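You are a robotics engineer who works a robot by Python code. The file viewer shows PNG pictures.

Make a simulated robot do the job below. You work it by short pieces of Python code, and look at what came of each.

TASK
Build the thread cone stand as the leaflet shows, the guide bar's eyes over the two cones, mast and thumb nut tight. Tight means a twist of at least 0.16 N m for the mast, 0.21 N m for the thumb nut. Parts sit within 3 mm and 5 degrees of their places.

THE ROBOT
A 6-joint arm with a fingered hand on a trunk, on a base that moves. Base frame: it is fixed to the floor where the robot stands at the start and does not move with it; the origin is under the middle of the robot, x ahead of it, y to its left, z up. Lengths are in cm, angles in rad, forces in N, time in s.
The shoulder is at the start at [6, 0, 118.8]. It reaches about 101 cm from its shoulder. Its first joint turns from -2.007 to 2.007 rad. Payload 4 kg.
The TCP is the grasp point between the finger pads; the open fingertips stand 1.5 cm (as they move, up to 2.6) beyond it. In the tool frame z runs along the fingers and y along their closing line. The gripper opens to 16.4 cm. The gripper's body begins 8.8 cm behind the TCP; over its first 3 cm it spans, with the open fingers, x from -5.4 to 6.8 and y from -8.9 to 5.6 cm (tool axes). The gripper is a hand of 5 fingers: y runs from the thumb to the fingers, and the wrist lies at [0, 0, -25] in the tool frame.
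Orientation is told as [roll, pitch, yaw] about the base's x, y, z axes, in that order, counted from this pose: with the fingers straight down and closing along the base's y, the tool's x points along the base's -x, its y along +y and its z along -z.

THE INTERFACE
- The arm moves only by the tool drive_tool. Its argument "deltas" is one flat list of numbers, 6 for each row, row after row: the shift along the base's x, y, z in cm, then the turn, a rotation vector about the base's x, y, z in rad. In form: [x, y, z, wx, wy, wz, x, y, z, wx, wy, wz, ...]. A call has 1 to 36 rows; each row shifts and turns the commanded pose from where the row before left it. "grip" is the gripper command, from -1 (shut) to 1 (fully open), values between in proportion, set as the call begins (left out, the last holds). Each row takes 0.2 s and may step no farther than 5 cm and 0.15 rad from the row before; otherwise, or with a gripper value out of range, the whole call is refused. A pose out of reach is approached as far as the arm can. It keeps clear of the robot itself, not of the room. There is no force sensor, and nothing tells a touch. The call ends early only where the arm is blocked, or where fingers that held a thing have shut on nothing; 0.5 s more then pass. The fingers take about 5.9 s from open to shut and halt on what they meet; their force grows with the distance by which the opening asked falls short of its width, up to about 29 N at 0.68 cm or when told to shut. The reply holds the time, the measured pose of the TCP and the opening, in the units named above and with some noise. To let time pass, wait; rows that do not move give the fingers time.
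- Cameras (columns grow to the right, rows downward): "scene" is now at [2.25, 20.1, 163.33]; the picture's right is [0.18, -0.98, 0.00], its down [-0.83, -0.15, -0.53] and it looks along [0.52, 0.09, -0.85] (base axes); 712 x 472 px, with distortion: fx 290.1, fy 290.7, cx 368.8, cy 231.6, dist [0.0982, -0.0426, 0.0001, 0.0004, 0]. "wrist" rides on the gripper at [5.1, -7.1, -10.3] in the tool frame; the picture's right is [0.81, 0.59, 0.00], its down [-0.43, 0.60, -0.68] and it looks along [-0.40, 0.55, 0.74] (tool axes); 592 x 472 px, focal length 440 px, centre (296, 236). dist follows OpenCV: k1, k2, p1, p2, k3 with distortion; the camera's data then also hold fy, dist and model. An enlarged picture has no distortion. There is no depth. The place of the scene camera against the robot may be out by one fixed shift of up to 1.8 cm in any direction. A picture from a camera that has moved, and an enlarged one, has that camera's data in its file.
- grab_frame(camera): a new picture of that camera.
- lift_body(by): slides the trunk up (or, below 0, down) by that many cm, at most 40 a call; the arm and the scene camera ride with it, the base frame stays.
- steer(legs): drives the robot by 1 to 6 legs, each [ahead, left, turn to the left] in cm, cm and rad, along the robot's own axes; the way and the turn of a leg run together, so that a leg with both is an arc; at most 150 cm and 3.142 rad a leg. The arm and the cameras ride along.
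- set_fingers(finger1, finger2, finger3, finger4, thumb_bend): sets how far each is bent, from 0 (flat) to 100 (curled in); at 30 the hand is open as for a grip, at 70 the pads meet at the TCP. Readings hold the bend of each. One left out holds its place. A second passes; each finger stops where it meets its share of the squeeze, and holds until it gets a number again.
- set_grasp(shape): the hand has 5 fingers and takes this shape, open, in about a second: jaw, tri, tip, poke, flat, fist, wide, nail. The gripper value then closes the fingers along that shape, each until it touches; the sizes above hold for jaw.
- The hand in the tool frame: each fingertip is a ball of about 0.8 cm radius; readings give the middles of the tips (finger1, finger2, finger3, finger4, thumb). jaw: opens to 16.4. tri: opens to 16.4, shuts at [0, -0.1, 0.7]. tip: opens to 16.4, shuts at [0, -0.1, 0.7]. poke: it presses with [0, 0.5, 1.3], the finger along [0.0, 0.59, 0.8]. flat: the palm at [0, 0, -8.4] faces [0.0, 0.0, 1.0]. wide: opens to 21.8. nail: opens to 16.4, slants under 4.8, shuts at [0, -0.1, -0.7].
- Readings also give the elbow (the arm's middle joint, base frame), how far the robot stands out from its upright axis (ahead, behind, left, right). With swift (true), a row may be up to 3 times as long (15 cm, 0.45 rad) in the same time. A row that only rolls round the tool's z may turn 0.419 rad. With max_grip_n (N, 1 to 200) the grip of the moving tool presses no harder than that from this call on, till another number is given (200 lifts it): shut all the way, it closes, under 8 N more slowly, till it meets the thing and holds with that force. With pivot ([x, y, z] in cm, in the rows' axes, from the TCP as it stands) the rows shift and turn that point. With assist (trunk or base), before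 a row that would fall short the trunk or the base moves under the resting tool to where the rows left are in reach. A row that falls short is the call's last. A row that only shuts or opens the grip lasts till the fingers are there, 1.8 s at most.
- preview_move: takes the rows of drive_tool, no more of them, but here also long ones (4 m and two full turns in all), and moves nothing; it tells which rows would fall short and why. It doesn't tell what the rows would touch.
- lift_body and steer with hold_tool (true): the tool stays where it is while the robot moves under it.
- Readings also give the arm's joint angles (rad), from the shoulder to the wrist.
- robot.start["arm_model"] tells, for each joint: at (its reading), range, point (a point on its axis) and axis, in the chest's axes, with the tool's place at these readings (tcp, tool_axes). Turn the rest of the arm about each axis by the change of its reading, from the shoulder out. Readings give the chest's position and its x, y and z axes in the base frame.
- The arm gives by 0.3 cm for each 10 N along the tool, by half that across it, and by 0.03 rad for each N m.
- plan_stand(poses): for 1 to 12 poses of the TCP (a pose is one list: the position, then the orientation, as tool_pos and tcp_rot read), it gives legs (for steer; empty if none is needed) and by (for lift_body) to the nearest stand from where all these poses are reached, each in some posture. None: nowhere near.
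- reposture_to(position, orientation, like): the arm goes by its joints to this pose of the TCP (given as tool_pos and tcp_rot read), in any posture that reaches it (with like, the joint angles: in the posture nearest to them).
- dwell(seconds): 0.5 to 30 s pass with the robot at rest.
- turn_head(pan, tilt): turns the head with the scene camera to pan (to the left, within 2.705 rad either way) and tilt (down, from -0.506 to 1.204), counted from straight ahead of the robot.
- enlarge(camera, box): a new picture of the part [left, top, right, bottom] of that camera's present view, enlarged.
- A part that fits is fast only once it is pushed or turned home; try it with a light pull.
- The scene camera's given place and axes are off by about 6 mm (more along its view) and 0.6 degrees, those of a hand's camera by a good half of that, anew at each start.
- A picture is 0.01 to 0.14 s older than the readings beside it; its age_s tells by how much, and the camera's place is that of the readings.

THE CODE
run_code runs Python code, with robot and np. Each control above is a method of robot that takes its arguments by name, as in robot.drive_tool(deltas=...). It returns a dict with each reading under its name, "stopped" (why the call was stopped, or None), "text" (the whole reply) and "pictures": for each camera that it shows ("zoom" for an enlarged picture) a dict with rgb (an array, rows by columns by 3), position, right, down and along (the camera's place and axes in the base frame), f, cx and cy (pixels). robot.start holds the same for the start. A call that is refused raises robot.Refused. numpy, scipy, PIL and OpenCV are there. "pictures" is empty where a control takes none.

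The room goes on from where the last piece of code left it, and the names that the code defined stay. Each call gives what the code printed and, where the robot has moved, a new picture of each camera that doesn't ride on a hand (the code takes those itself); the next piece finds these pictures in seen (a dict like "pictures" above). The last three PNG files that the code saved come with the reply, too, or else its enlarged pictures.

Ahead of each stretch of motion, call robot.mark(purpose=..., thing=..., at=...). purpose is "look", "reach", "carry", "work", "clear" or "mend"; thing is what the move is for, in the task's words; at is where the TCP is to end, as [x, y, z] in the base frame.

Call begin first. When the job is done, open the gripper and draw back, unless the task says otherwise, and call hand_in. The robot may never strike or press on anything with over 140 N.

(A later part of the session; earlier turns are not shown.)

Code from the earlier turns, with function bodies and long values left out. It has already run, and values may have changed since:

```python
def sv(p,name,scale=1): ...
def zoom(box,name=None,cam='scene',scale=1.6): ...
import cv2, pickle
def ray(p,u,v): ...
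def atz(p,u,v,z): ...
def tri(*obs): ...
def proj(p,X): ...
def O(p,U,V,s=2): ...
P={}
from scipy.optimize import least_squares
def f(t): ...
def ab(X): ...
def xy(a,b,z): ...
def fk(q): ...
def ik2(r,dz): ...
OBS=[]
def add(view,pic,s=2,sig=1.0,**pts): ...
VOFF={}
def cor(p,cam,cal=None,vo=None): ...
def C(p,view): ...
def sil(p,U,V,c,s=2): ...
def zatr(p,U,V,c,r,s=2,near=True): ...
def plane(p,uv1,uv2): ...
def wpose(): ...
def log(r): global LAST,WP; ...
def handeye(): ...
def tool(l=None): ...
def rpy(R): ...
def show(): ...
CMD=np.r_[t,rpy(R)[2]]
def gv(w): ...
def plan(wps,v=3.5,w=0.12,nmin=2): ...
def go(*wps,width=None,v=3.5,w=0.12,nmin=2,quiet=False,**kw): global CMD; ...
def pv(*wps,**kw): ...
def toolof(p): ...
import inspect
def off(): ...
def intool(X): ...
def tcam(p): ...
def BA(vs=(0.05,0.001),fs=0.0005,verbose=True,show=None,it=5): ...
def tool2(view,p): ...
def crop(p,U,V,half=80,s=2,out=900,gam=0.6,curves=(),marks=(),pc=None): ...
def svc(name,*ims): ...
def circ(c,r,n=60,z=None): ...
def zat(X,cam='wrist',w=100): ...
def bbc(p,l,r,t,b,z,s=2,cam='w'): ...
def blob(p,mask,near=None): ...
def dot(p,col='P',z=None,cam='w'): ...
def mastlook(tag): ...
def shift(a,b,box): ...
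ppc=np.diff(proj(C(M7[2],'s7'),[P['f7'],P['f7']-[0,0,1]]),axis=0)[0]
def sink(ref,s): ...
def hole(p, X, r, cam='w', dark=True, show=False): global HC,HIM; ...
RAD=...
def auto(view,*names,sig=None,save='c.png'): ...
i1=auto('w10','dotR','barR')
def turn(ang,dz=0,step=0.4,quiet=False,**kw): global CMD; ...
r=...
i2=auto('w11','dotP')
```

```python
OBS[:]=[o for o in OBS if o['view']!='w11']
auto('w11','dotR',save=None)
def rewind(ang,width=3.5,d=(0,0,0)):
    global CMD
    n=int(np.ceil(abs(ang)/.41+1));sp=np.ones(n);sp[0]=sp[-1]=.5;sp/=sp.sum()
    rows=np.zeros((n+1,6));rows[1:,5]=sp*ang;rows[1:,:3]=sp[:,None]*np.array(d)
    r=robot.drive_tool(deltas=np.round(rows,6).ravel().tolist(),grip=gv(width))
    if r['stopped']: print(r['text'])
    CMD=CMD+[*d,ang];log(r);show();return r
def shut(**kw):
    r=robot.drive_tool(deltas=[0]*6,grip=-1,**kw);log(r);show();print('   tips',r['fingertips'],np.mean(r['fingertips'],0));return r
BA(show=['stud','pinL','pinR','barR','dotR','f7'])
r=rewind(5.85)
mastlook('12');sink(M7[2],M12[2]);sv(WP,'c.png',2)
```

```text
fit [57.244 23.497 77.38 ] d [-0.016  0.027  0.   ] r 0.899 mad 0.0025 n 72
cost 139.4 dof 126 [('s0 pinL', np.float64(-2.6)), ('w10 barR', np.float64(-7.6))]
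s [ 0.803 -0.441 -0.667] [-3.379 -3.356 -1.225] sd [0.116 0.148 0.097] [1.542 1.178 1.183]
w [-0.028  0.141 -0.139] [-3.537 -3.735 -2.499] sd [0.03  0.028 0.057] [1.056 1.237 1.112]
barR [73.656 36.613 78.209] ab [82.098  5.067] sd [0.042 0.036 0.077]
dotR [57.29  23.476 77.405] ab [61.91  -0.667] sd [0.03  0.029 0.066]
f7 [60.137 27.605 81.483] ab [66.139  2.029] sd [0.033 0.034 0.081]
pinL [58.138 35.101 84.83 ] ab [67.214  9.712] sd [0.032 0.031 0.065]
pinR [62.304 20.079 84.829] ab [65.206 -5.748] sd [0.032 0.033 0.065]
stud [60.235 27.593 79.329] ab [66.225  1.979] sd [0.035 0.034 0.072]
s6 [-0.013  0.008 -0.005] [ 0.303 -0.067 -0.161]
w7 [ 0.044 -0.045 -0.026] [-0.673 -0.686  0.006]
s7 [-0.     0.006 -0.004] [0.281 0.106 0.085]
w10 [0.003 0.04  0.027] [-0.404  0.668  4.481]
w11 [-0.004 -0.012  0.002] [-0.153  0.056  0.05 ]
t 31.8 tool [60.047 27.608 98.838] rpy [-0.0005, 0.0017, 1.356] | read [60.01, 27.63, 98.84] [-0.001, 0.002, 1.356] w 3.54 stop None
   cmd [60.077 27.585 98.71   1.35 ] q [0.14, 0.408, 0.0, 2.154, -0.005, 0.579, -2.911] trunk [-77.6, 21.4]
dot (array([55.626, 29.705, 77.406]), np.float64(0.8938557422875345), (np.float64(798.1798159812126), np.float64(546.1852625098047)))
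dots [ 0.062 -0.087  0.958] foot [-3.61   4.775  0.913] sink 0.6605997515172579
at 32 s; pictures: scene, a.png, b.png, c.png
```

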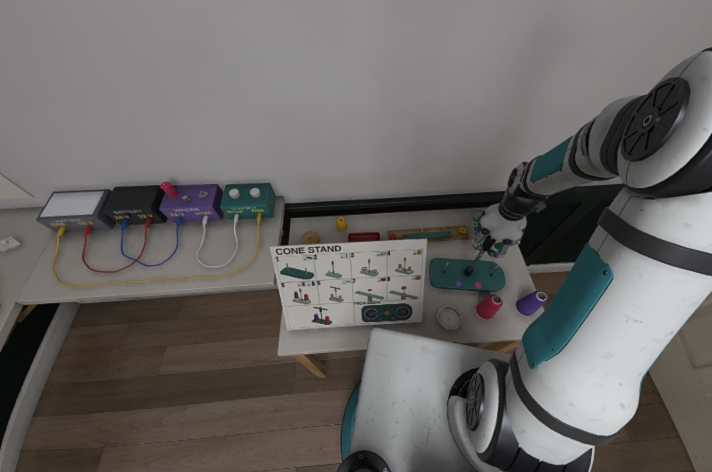

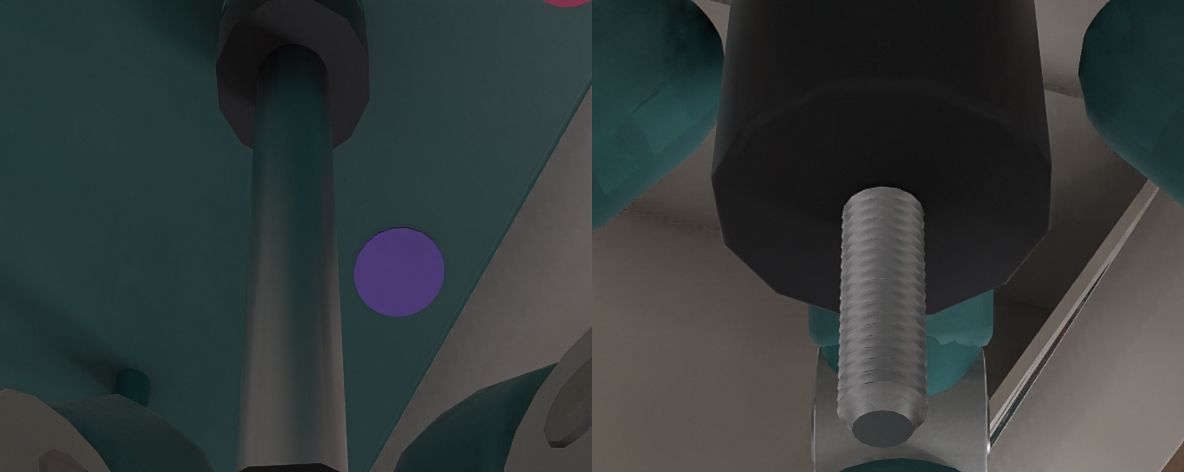

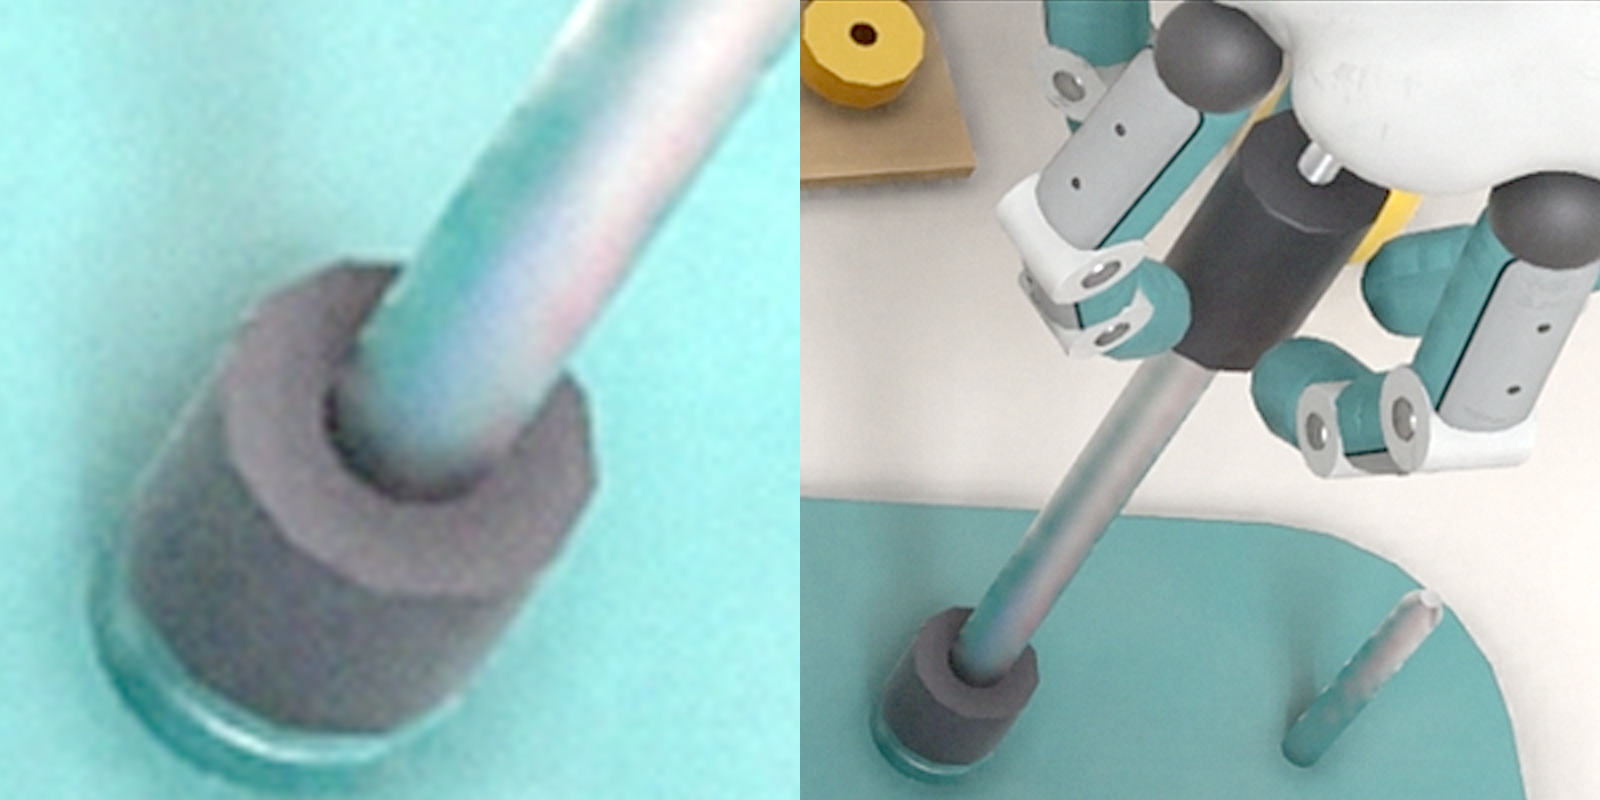

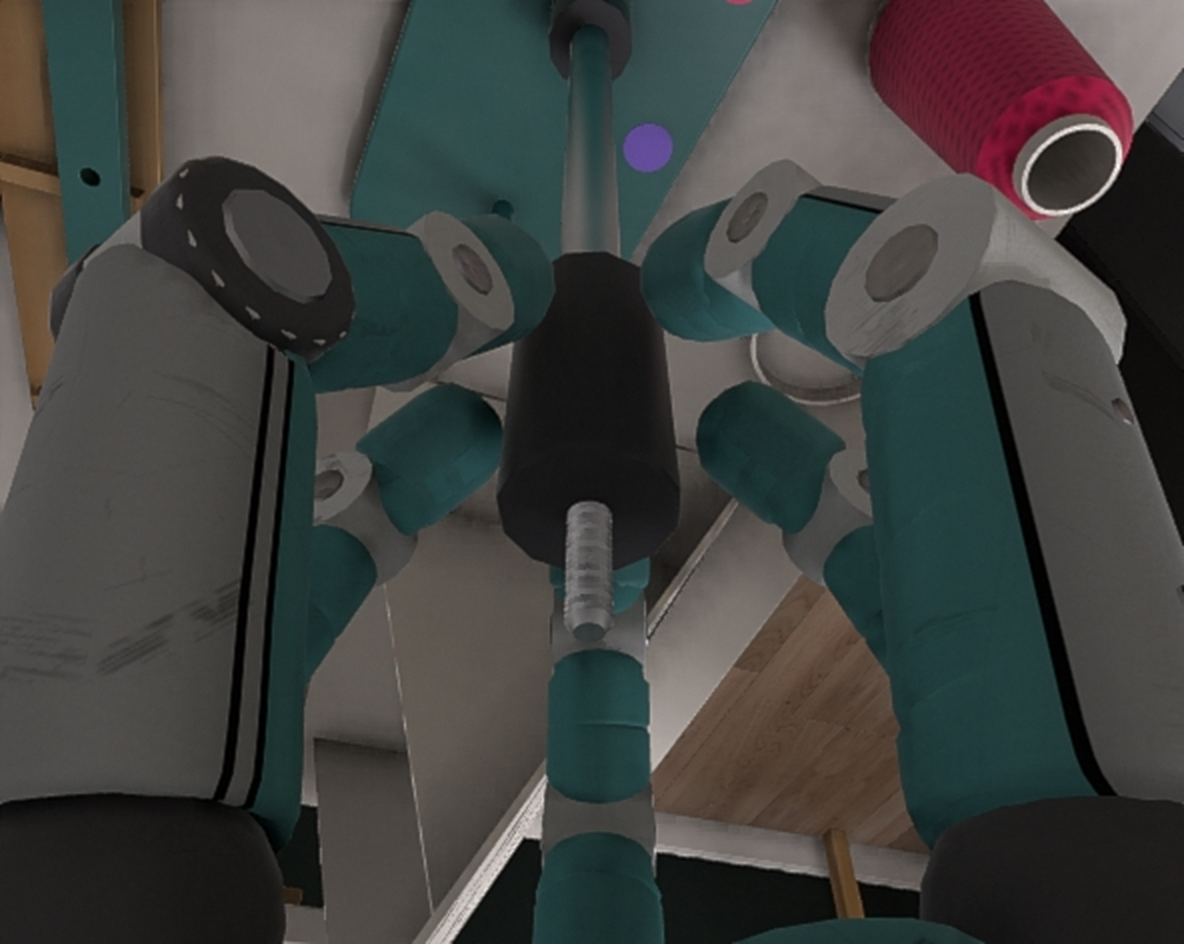

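```python
auto('w12','dotP','barC','coneR')
BA(vs=(0.06,0.004),show=['stud','pinL','pinR','barR','dotR','f7'])
for v in VOFF: print(v,VOFF[v][:3],VOFF[v][3:]*1e3)
for v in ['w10','w11','w12']:
    for o in OBS:
        if o['view']==v: t,R=toolof(o['p']);print(v,o['n'],t,np.round(rpy(R),4).tolist(),o['p']['age_s'])
for M in (M10,M11,M12):
    for p in (M[3],M[0],M[1]): t,R=toolof(p);print(t,np.round(rpy(R),4).tolist(),p['age_s'])
```

```text
fit [55.622 29.706 77.406] d [0.017 0.087 0.   ] r 0.898 mad 0.0023 n 72
   fit [70.457 43.951 78.208] d [-0.02   0.188  0.   ] r 0.364 mad 0.0042 n 72
   fit [49.916 20.179 86.889] d [-0.003  0.043  0.   ] r 1.111 mad 0.0014 n 72
cost 63.2 dof 132 [('s0 pinL', np.float64(-2.5))]
s [ 0.839 -0.624 -0.612] [-5.345 -4.336 -2.248] sd [0.131 0.18  0.127] [2.575 2.186 2.3  ]
w [-0.044  0.166  0.002] [-1.792 -3.283 -3.284] sd [0.039 0.036 0.073] [1.868 2.228 1.907]
barR [73.649 36.734 78.09 ] ab [82.139  5.18 ] sd [0.069 0.058 0.096]
dotR [57.326 23.522 77.339] ab [61.961 -0.639] sd [0.058 0.049 0.084]
f7 [60.149 27.668 81.449] ab [66.175  2.082] sd [0.054 0.051 0.097]
pinL [58.155 35.175 84.753] ab [67.259  9.774] sd [0.054 0.049 0.081]
pinR [62.333 20.16  84.754] ab [65.265 -5.684] sd [0.054 0.052 0.081]
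stud [60.251 27.668 79.252] ab [66.269  2.042] sd [0.059 0.052 0.088]
w7 [ 0.016 -0.008 -0.007] [-1.427 -2.652 -0.316]
s7 [ 0.001 -0.    -0.002] [ 0.518  0.234 -0.252]
w10 [-0.013  0.024  0.025] [ 1.072  2.283 12.815]
w11 [ 0.009 -0.002 -0.003] [-0.216 -1.439  0.1  ]
w12 [ 0.024 -0.046 -0.017] [-1.641  0.751 -3.1  ]
s0 [ 0.035 -0.021  0.035] [-0.374 -0.106  0.253]
s1 [-0.014  0.005 -0.029] [-0.35   0.158  0.199]
w0 [-0.044  0.025 -0.001] [ 0.87  -1.107 -2.35 ]
w1 [-0.017  0.031  0.028] [ 4.148  2.67  -1.171]
w2 [-0.016 -0.014  0.001] [0.317 0.734 0.989]
s2 [0.    0.005 0.005] [-0.04   0.506  0.303]
w3 [ 0.026 -0.001 -0.013] [-0.748 -1.304 -0.294]
w6 [ 0.017 -0.002 -0.014] [ 1.315 -2.132 -1.498]
s6 [-0.024  0.004 -0.008] [0.322 0.202 0.17 ]
w7 [ 0.016 -0.008 -0.007] [-1.427 -2.652 -0.316]
s7 [ 0.001 -0.    -0.002] [ 0.518  0.234 -0.252]
w10 [-0.013  0.024  0.025] [ 1.072  2.283 12.815]
w11 [ 0.009 -0.002 -0.003] [-0.216 -1.439  0.1  ]
w12 [ 0.024 -0.046 -0.017] [-1.641  0.751 -3.1  ]
w10 dotR [60.246 27.561 98.985] [0.0056, -0.001, -1.598] 0.095
w10 barR [60.246 27.561 98.985] [0.0056, -0.001, -1.598] 0.095
w11 dotR [60.079 27.601 98.898] [0.0002, 0.0026, 1.7774] 0.086
w12 dotP [60.047 27.608 98.838] [-0.0005, 0.0017, 1.356] 0.084
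w12 barC [60.047 27.608 98.838] [-0.0005, 0.0017, 1.356] 0.084
w12 coneR [60.047 27.608 98.838] [-0.0005, 0.0017, 1.356] 0.084
[60.246 27.561 98.985] [0.0056, -0.001, -1.598] 0.095
[60.246 27.561 98.985] [0.0056, -0.001, -1.598] 0.095
[60.246 27.561 98.985] [0.0056, -0.001, -1.598] 0.095
[60.079 27.601 98.898] [0.0002, 0.0026, 1.7774] 0.086
[60.079 27.601 98.898] [0.0002, 0.0026, 1.7774] 0.086
[60.079 27.601 98.898] [0.0002, 0.0026, 1.7774] 0.086
[60.047 27.608 98.838] [-0.0005, 0.0017, 1.356] 0.084
[60.047 27.608 98.838] [-0.0005, 0.0017, 1.356] 0.084
[60.047 27.608 98.838] [-0.0005, 0.0017, 1.356] 0.084
at 32 s; pictures: c.png
```

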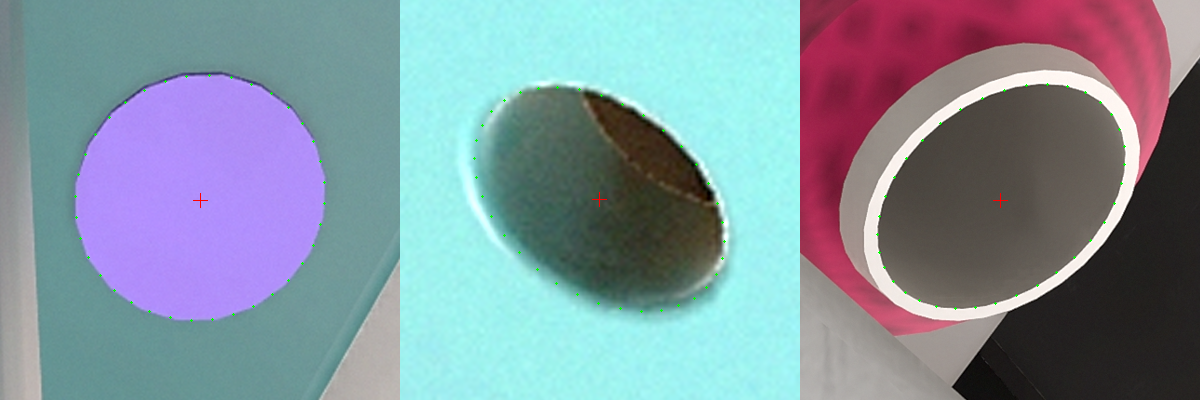

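```python
LOOSE={'w10':0.03,'w11':0.006,'w12':0.006,'w1':0.003}
src=inspect.getsource(BA) if False else None
_BA=BA
def shut(d=(0,0,0),**kw):
    global CMD
    rows=[0]*6 if not np.any(d) else [*d,0,0,0]+[0]*6*4
    r=robot.drive_tool(deltas=rows,grip=-1,**kw);CMD=CMD+[*d,0];log(r);show();print('   tips',r['fingertips'],np.mean(r['fingertips'],0));return r
def turn(ang,dz=0,step=0.4,quiet=False,tail=1,**kw):
    global CMD
    n=int(np.ceil(abs(ang)/step+(1 if abs(ang)>step else 0)))
    sp=np.ones(n)
    if n>2: sp[0]=sp[-1]=.5
    sp/=sp.sum();sp=np.r_[sp,np.zeros(tail)]
    rows=np.zeros((len(sp),6));rows[:,5]=sp*ang;rows[:,2]=sp*dz
    r=robot.drive_tool(deltas=np.round(rows,6).ravel().tolist(),**kw)
    if r['stopped']: print(r['text'])
    CMD=CMD+[0,0,dz,ang];log(r)
    if not quiet: show()
    r['lag']=((r['tcp_rot'][2]-CMD[3]+np.pi)%(2*np.pi)-np.pi)*1e3
    print('   yaw',round(CMD[3],3),'lag mrad',round(r['lag'],1),'cam',round(((rpy(tool()[1])[2]-CMD[3]+np.pi)%(2*np.pi)-np.pi)*1e3,1),'z lag',round((r['tool_pos'][2]+tool()[0][2])/2-CMD[2],3))
    return r
r=shut(d=(.13,.04,0))
r=turn(-4.0,dz=-.12);mastlook('13');sink(M7[2],M13[2]);print(r['fingertips'])
```

```text
t 33.7 tool [60.146 27.668 98.729] rpy [0.0015, 0.0042, 1.3508] | read [60.17, 27.54, 98.77] [0.002, 0.004, 1.351] w 2.39 stop None
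   cmd [60.207 27.625 98.71   1.35 ] q [0.138, 0.412, 0.0, 2.15, -0.007, 0.579, -2.904] trunk [-77.6, 21.4]
   tips [[1.7, -0.66, 0.59], [1.03, 1.49, 0.65], [-1.05, 1.41, 0.62], [-1.67, -0.51, 0.6], [-0.04, -1.82, 0.64]] [-0.006 -0.018  0.62 ]
t 36.3 tool [60.2   27.616 98.603] rpy [-0.0034, -0.0013, -2.6501] | read [60.12, 27.63, 98.67] [-0.002, -0.003, -2.652] w 2.36 stop None
   cmd [60.207 27.625 98.59  -2.65 ] q [0.141, 0.415, 0.0, 2.152, 0.003, 0.576, 1.086] trunk [-77.6, 21.4]
   yaw -2.65 lag mrad -2.0 cam -0.1 z lag 0.046
dot (array([56.022, 29.19 , 77.336]), np.float64(0.8892489033844403), (np.float64(125.10418232567878), np.float64(-64.816262274172)))
dots [-0.619 -0.075  0.952] foot [-4.712  5.307  0.902] sink 0.7329291330101552
[[1.69, -0.46, 0.56], [1.03, 1.49, 0.65], [-1.05, 1.41, 0.62], [-1.72, -0.59, 0.49], [-0.03, -1.78, 0.48]]
at 36 s; pictures: scene, a.png, b.png
```

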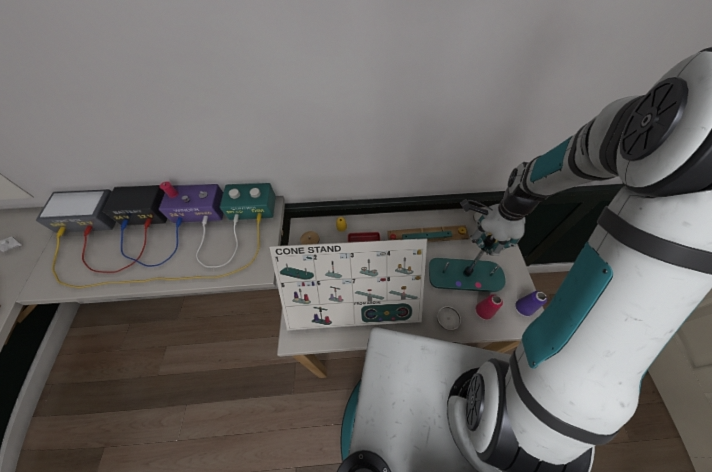

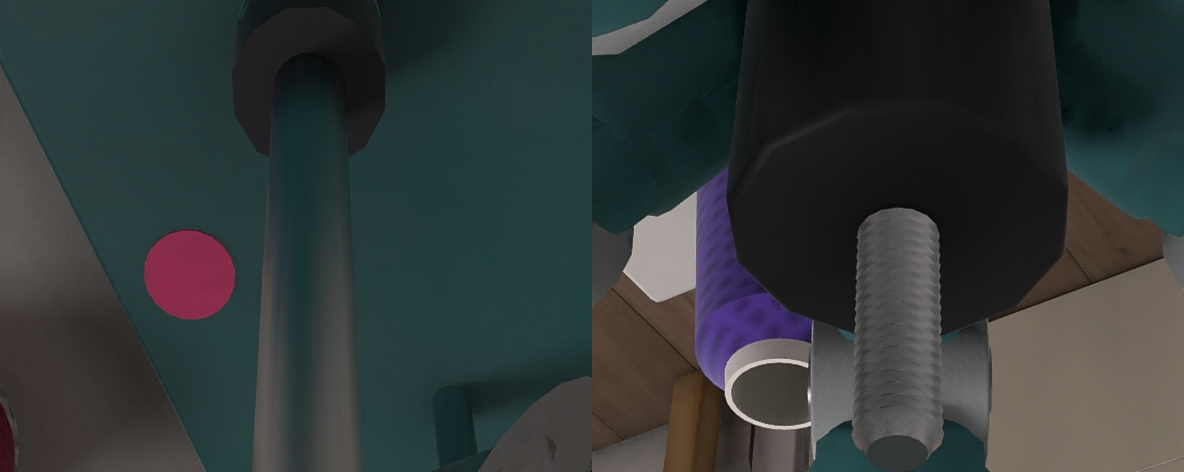

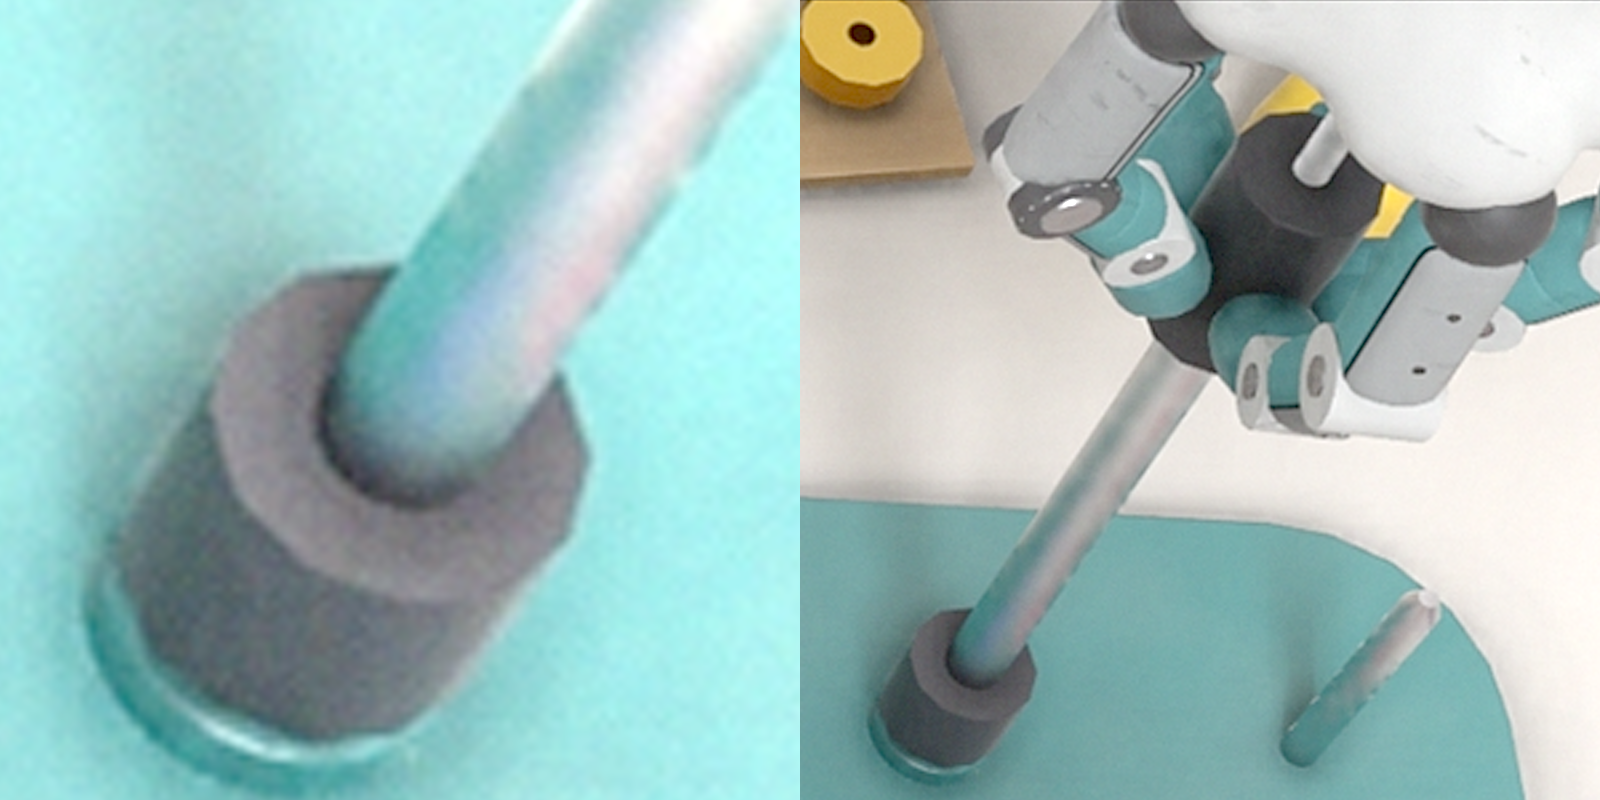

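```python
auto('w13','dotR',save=None)
r=turn(-1.86,dz=-.05);mastlook('14');sink(M7[2],M14[2])
def gapfit(s,name='c.png'):
    q=cor(s,'s');d=np.mean([dot(s,c,cam='s')[0]-P['dot'+c] for c in 'PR'],0);st=P['stud']+d
    im=cv2.GaussianBlur(s['rgb'].astype(np.float32),(0,0),.6)
    a0=np.arctan2(*(q['position']-st)[[1,0]]);a=a0+np.linspace(-.7,.7,40);zs=np.arange(77,81.5,.01)
    prof=[]
    for z in zs:
        uv=proj(q,np.c_[st[0]+1.22*np.cos(a),st[1]+1.22*np.sin(a),np.full(40,z)]).astype(np.float32)-.5
        prof.append(cv2.remap(im,uv[None,:,0],uv[None,:,1],cv2.INTER_LINEAR)[0].mean(0))
    prof=np.array(prof);ch=(prof[:,1]-prof[:,0]);g=np.gradient(cv2.GaussianBlur(ch[:,None],(0,0),3)[:,0])
    k=(zs>77.7)&(zs<79.5);print('foot bottom z',zs[k][np.argmin(g[k])].round(2),'boss highlight',zs[(zs>77.5)&(zs<78.2)][np.argmax(prof[(zs>77.5)&(zs<78.2),1])].round(2))
for M in (M7,M8,M9,M10,M11,M12,M13,M14): gapfit(M[2])
```

```text
fit [57.243 23.479 77.339] d [-0.083 -0.043  0.   ] r 0.899 mad 0.0026 n 72
t 37.8 tool [60.147 27.541 98.617] rpy [0.0019, 0.0011, 1.7725] | read [60.11, 27.65, 98.63] [0.002, 0.002, 1.773] w 2.37 stop None
   cmd [60.207 27.625 98.54  -4.51 ] q [0.141, 0.415, 0.0, 2.152, -0.002, 0.574, 2.95] trunk [-77.6, 21.4]
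   yaw -4.51 lag mrad -0.2 cam -0.7 z lag 0.084
dot (array([55.279, 28.844, 77.336]), np.float64(0.7062825939097273), (np.float64(689.2027170059232), np.float64(591.2750749959514)))
dots [-0.166  0.141  0.953] foot [-4.321  5.649  0.899] sink 0.748146969760579
foot bottom z 78.81 boss highlight 77.83
foot bottom z 78.49 boss highlight 77.8
foot bottom z 78.28 boss highlight 77.8
foot bottom z 78.25 boss highlight 77.81
foot bottom z 78.15 boss highlight 77.79
foot bottom z 78.17 boss highlight 77.79
foot bottom z 78.08 boss highlight 77.78
foot bottom z 78.06 boss highlight 77.79
at 38 s; pictures: scene, a.png, b.png
```

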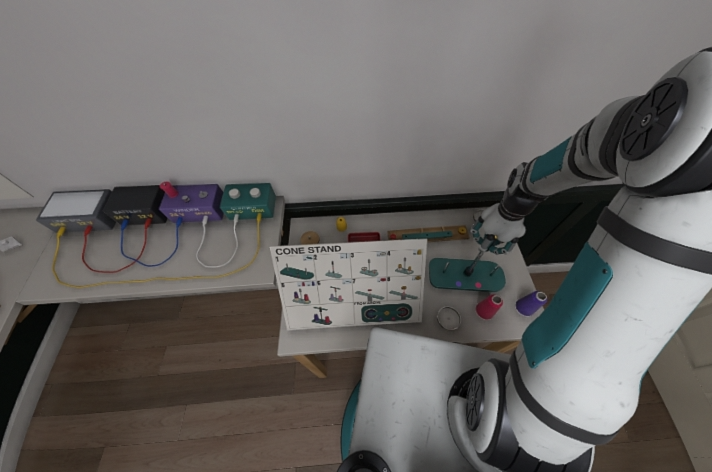

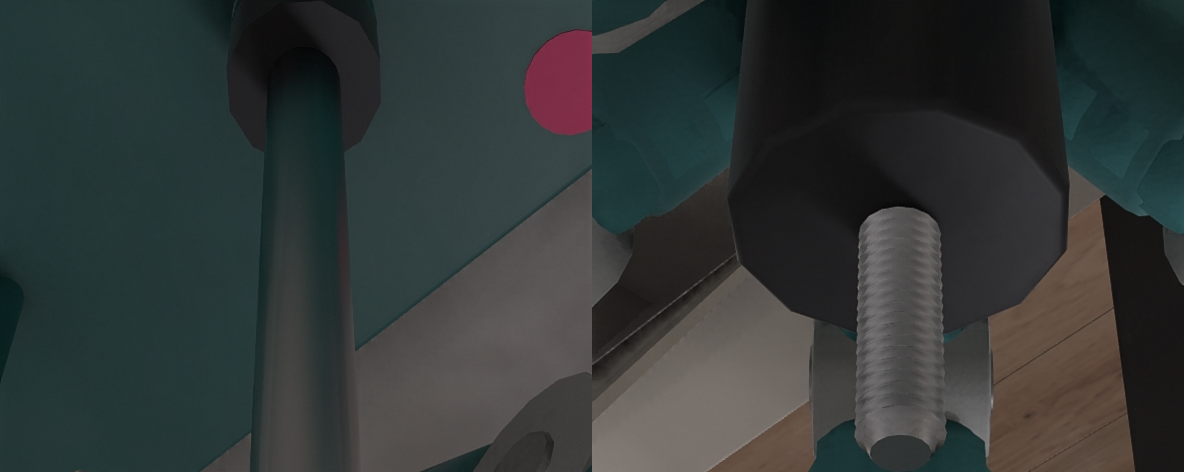

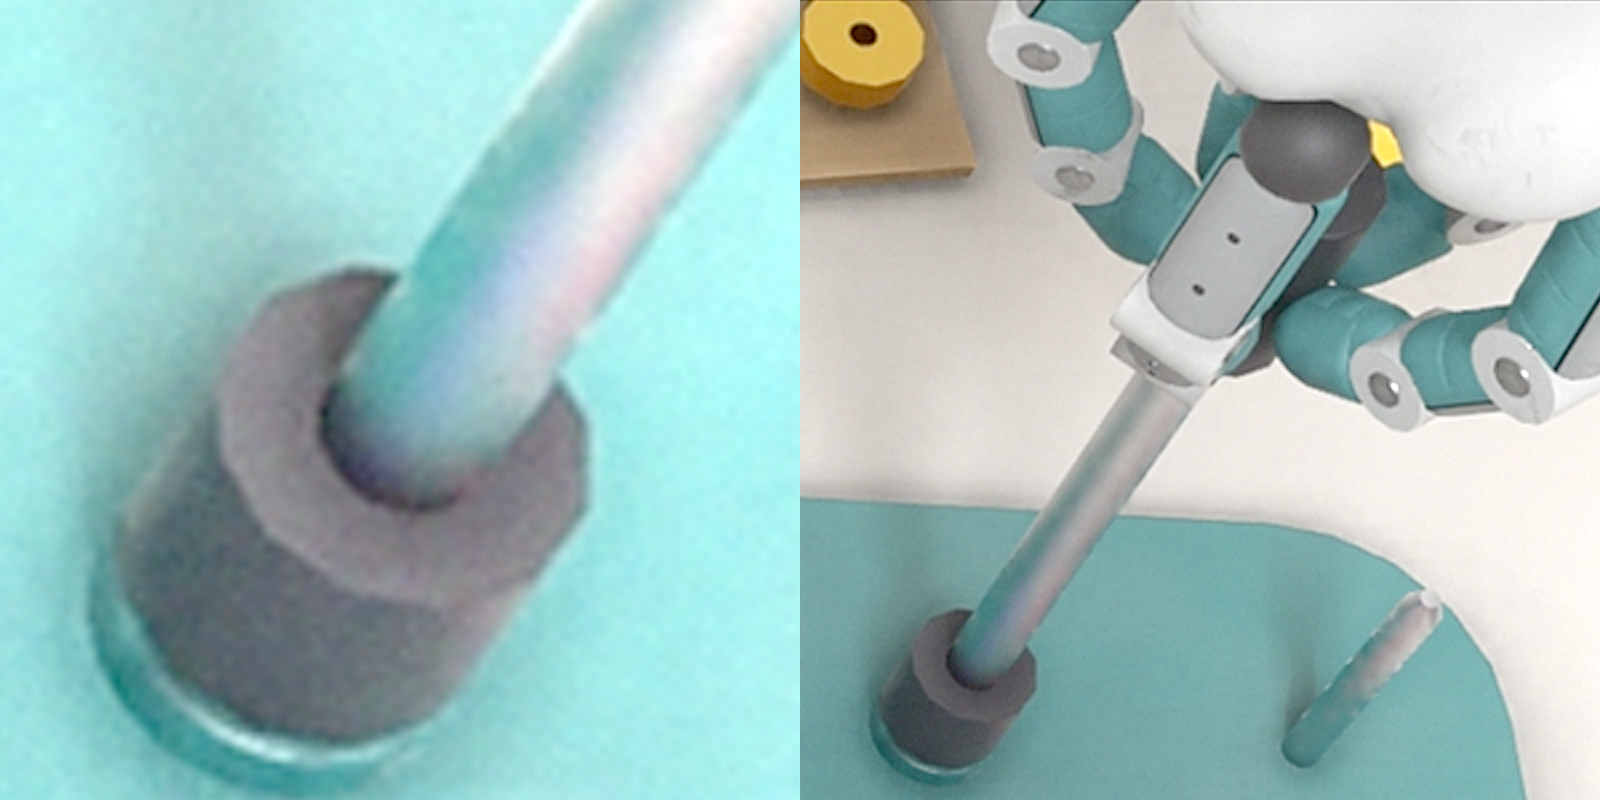

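```python
auto('w14','dotR',save=None)
r=rewind(5.88,d=(0,0,.1));r=shut(max_grip_n=10)
for a in (-3.9,-1.98):
    r=turn(a,dz=a*.021);mastlook('15');sink(M7[2],M15[2]);gapfit(M15[2])
    if r['lag']>3: break
```

```text
fit [57.212 23.436 77.339] d [-0.114 -0.086  0.   ] r 0.899 mad 0.0026 n 72
t 43.3 tool [60.121 27.465 98.796] rpy [0.0014, 0.0026, 1.3709] | read [60.19, 27.61, 98.67] [0.0, 0.003, 1.37] w 3.46 stop None
   cmd [60.207 27.625 98.64   1.37 ] q [0.141, 0.414, 0.0, 2.15, -0.005, 0.579, -2.927] trunk [-77.6, 21.4]
t 44.8 tool [60.147 27.484 98.776] rpy [-0.0003, 0.0024, 1.371] | read [60.22, 27.62, 98.65] [-0.002, 0.003, 1.37] w 2.2 stop None
   cmd [60.207 27.625 98.64   1.37 ] q [0.141, 0.414, 0.0, 2.152, -0.005, 0.576, -2.925] trunk [-77.6, 21.4]
   tips [[1.82, -0.63, 0.53], [1.1, 1.56, 0.63], [-1.05, 1.51, 0.65], [-1.88, -0.55, 0.62], [-0.07, -1.77, 0.58]] [-0.016  0.024  0.602]
t 47.4 tool [60.304 27.55  98.689] rpy [-0.0023, 0.0049, -2.5343] | read [60.09, 27.61, 98.76] [-0.001, 0.006, -2.531] w 2.13 stop None
   cmd [60.207 27.625 98.558 -2.53 ] q [0.145, 0.414, 0.0, 2.154, 0.009, 0.569, 0.96] trunk [-77.6, 21.4]
   yaw -2.53 lag mrad -1.0 cam -4.3 z lag 0.166
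no dot
dots [0.445 0.114 0.943] foot [-3.934  6.471  0.904] sink 0.83759781571144
foot bottom z 77.95 boss highlight 77.78
t 49.0 tool [60.138 27.434 98.619] rpy [-0.0035, 0.0012, 1.7735] | read [60.13, 27.61, 98.72] [-0.003, 0.003, 1.773] w 2.16 stop None
   cmd [60.207 27.625 98.517 -4.51 ] q [0.141, 0.415, 0.0, 2.154, 0.0, 0.567, 2.948] trunk [-77.6, 21.4]
   yaw -4.51 lag mrad -0.2 cam 0.3 z lag 0.153
dot (array([2579.062, 6328.847,   77.336]), np.float64(6786.350053655066), (np.float64(-82491.40479532439), np.float64(4001.2181172900137)))
dots [-0.209  0.043  0.954] foot [-5.055  6.559  0.89 ] sink 0.8806689542871193
foot bottom z 77.87 boss highlight 77.76
at 49 s; pictures: scene, a.png, b.png
```

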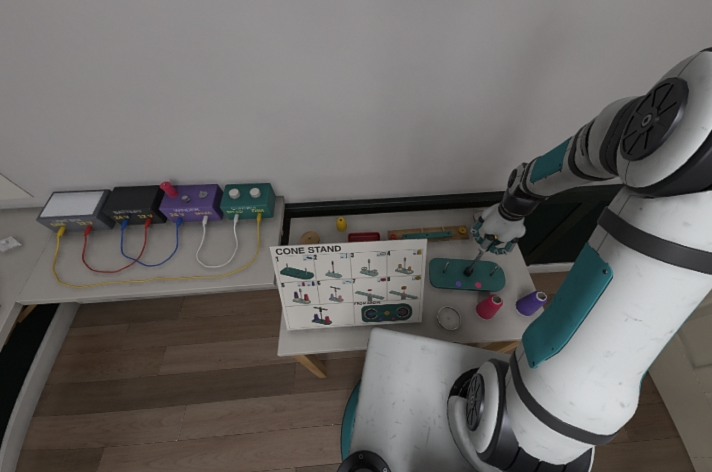

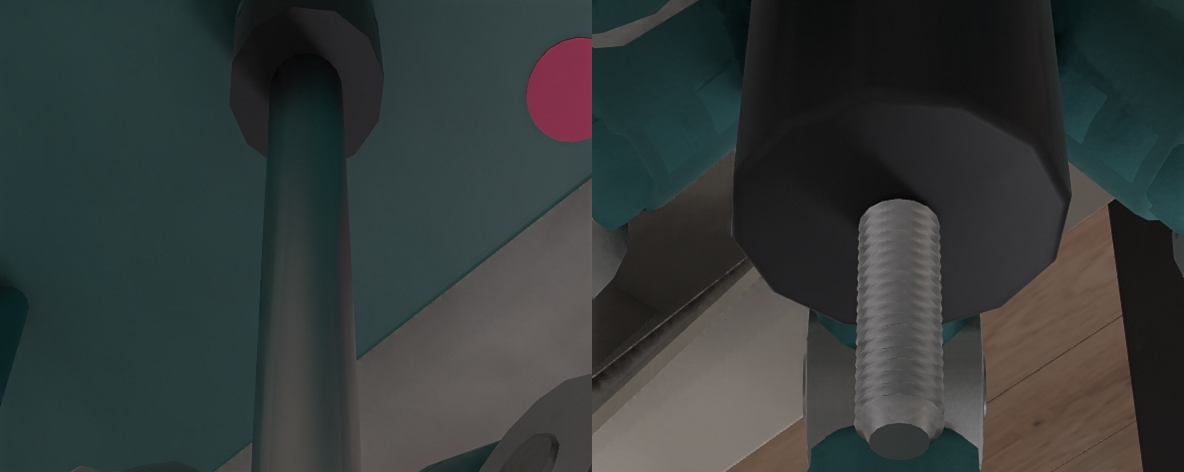

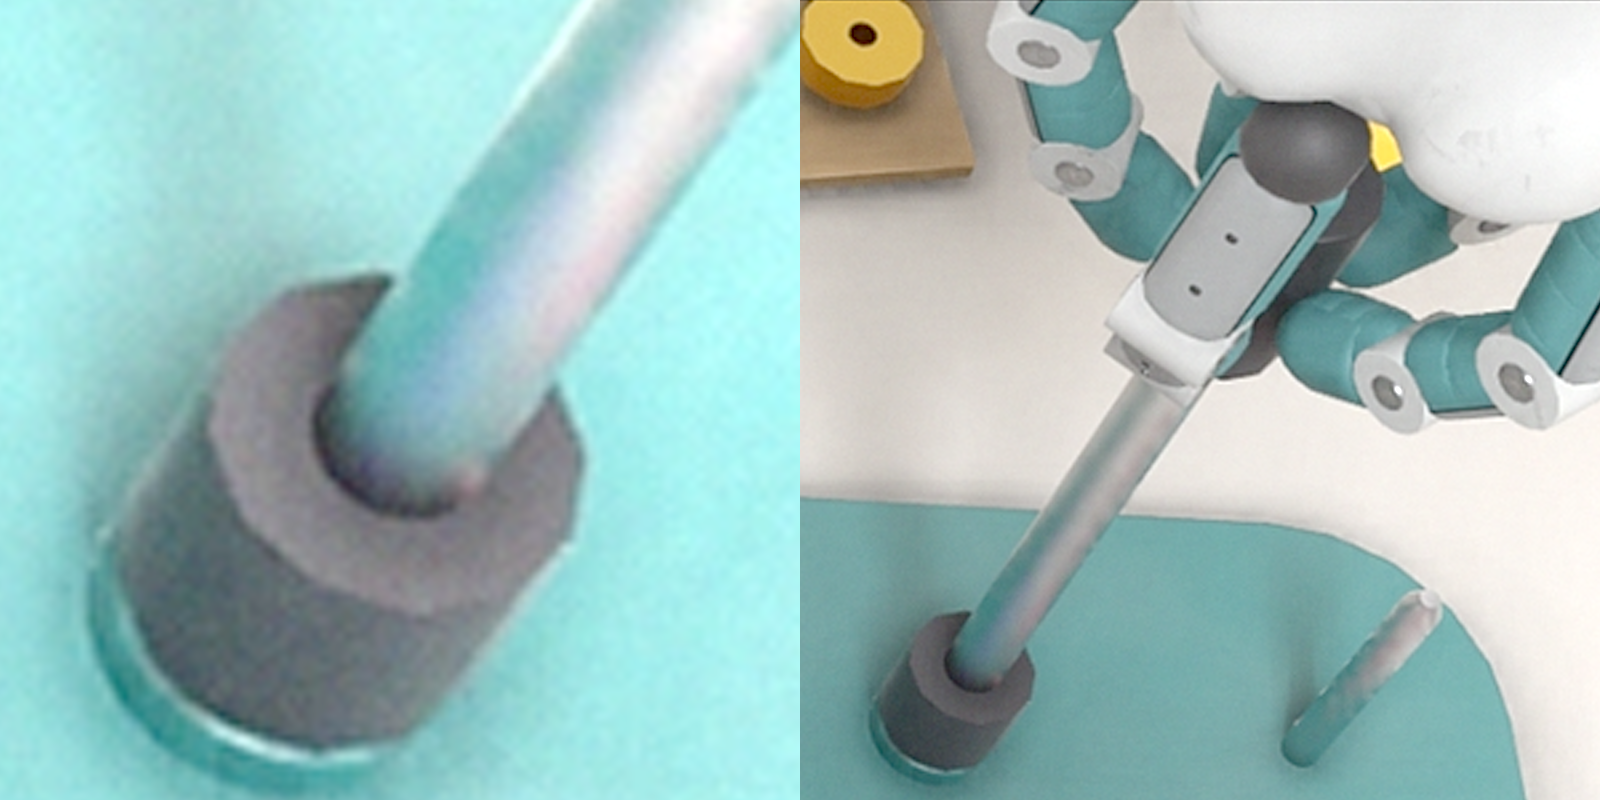

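```python
def polyfit(p,q,c,r,N=12,wd=.16,ph=None,amask=None,ret=False):
    im=cv2.GaussianBlur(p['rgb'].astype(np.float32),(0,0),1.0);c=np.array(c,float);a=np.linspace(0,2*np.pi,240,endpoint=False)
    if amask is not None:a=a[amask(a)]
    for w in (wd,.09):
        rs=np.linspace(r-w,r+w,61);W=np.stack([c[0]+rs[None]*np.cos(a)[:,None],c[1]+rs[None]*np.sin(a)[:,None],np.full((len(a),61),c[2])],-1)
        uv=proj(q,W.reshape(-1,3)).reshape(len(a),61,2).astype(np.float32)-.5;S=cv2.remap(im,uv[...,0],uv[...,1],cv2.INTER_LINEAR,borderMode=cv2.BORDER_REPLICATE)
        g=np.linalg.norm(np.gradient(S,axis=1),axis=2);e=rs[g.argmax(1)];k=g.max(1)>np.percentile(g.max(1),35);E=np.c_[c[0]+e*np.cos(a),c[1]+e*np.sin(a)][k]
        def f(x):
            d=E-x[:2];t=(np.arctan2(d[:,1],d[:,0])-x[3])%(2*np.pi/N)-np.pi/N;return np.hypot(*d.T)*np.cos(t)-x[2]*np.cos(np.pi/N)
        so=min((least_squares(f,[c[0],c[1],r,h],loss='cauchy',f_scale=.008) for h in np.arange(6)*np.pi/3/N),key=lambda s:s.cost);c[:2]=so.x[:2];r=so.x[2]*.98
    x=so.x;x[3]%=2*np.pi/N;print('   poly c',x[:2],'r',x[2].round(3),'phase deg',np.degrees(x[3]).round(1),'mad',np.median(np.abs(so.fun)).round(4));return x
def mph(M): return polyfit(M[0],tcam(M[0]),[0,0,18.0],1.22)
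for M in (M9,M10,M11,M12,M13,M14,M15): mph(M)
def mastlook(tag):
    wa=zoom([216,0,376,128],None,'wrist');wb=zoom([216,200,376,328],None,'wrist');s=zoom([410,228,528,307],None,'scene')
    globals()['M'+tag]=(wa,wb,s,WP)
    svc('a.png',wa['rgb'],wb['rgb']);svc('b.png',crop(s,730,490,100,out=700),crop(s,900,300,300,out=700));return wa,wb,s,WP
r=rewind(5.88,d=(0,0,.05));r=shut();mph(mastlook('16'))
for i in range(6):
    r=turn(-.6,dz=-.012,quiet=True);M=mastlook('17');mph(M);sink(M7[2],M[2]);print(r['fingertips'])
    if r['lag']>2.5: break
```

```text
poly c [-0.099 -0.164] r 1.291 phase deg 12.0 mad 0.0028
   poly c [ 0.008 -0.162] r 1.291 phase deg 12.1 mad 0.003
   poly c [-0.042 -0.147] r 1.293 phase deg 12.3 mad 0.0035
   poly c [-0.154 -0.163] r 1.293 phase deg 18.0 mad 0.0028
   poly c [-0.017  0.094] r 1.3 phase deg 18.8 mad 0.0029
   poly c [-0.033 -0.022] r 1.301 phase deg 18.2 mad 0.0034
   poly c [-0.057  0.077] r 1.295 phase deg 26.6 mad 0.0029
t 53.8 tool [60.212 27.609 98.354] rpy [-0.0008, 0.0039, 1.369] | read [60.23, 27.69, 98.56] [-0.001, 0.004, 1.37] w 3.5 stop None
   cmd [60.207 27.625 98.567  1.37 ] q [0.14, 0.417, 0.0, 2.154, -0.007, 0.569, -2.923] trunk [-77.6, 21.4]
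t 55.5 tool [60.135 27.679 98.427] rpy [-0.0027, 0.0027, 1.3688] | read [60.07, 27.61, 98.47] [-0.004, 0.002, 1.369] w 2.3 stop None
   cmd [60.207 27.625 98.567  1.37 ] q [0.141, 0.415, 0.0, 2.157, -0.003, 0.564, -2.927] trunk [-77.6, 21.4]
   tips [[1.7, -0.45, 0.63], [1.01, 1.43, 0.58], [-1.09, 1.43, 0.6], [-1.76, -0.59, 0.73], [-0.08, -1.85, 0.55]] [-0.044 -0.006  0.618]
   poly c [-0.142  0.006] r 1.302 phase deg 3.2 mad 0.0021
   yaw 0.77 lag mrad 0.0 cam 0.3 z lag -0.067
   poly c [-0.13  0.01] r 1.299 phase deg 1.0 mad 0.0028
dots [ 0.419 -0.04   0.95 ] foot [-4.409  6.537  0.871] sink 0.8849847505690824
[[1.7, -0.45, 0.63], [1.01, 1.43, 0.58], [-1.02, 1.51, 0.55], [-1.76, -0.59, 0.73], [-0.08, -1.85, 0.55]]
   yaw 0.17 lag mrad -5.0 cam -6.8 z lag -0.045
   poly c [-0.156  0.011] r 1.3 phase deg 1.0 mad 0.0033
dots [ 0.466 -0.031  0.948] foot [-4.315  6.716  0.89 ] sink 0.8972679277280675
[[1.7, -0.45, 0.63], [1.01, 1.43, 0.58], [-1.02, 1.51, 0.55], [-1.76, -0.59, 0.73], [-0.08, -1.85, 0.55]]
   yaw -0.43 lag mrad -2.0 cam -0.1 z lag -0.068
   poly c [-0.039  0.017] r 1.3 phase deg 1.3 mad 0.0028
dots [0.452 0.153 0.941] foot [-4.32   6.97   0.906] sink 0.9029370938602654
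[[1.7, -0.45, 0.63], [1.01, 1.43, 0.58], [-1.02, 1.51, 0.55], [-1.76, -0.59, 0.73], [-0.08, -1.85, 0.55]]
   yaw -1.03 lag mrad 1.0 cam -0.1 z lag -0.037
   poly c [-0.104 -0.024] r 1.3 phase deg 2.1 mad 0.0034
dots [0.383 0.558 0.924] foot [-4.627  7.465  0.899] sink 0.9256199564342406
[[1.7, -0.45, 0.63], [1.01, 1.43, 0.58], [-1.14, 1.49, 0.6], [-1.76, -0.59, 0.73], [-0.08, -1.85, 0.55]]
   yaw -1.63 lag mrad 4.0 cam 3.7 z lag 0.015
   poly c [-0.003 -0.003] r 1.299 phase deg 2.1 mad 0.0032
dots [-0.142  0.153  0.954] foot [-5.238  7.004  0.914] sink 0.9260323212492098
[[1.7, -0.45, 0.63], [1.02, 1.48, 0.69], [-1.14, 1.49, 0.6], [-1.76, -0.59, 0.73], [-0.08, -1.85, 0.55]]
at 61 s; pictures: scene, a.png, b.png
```

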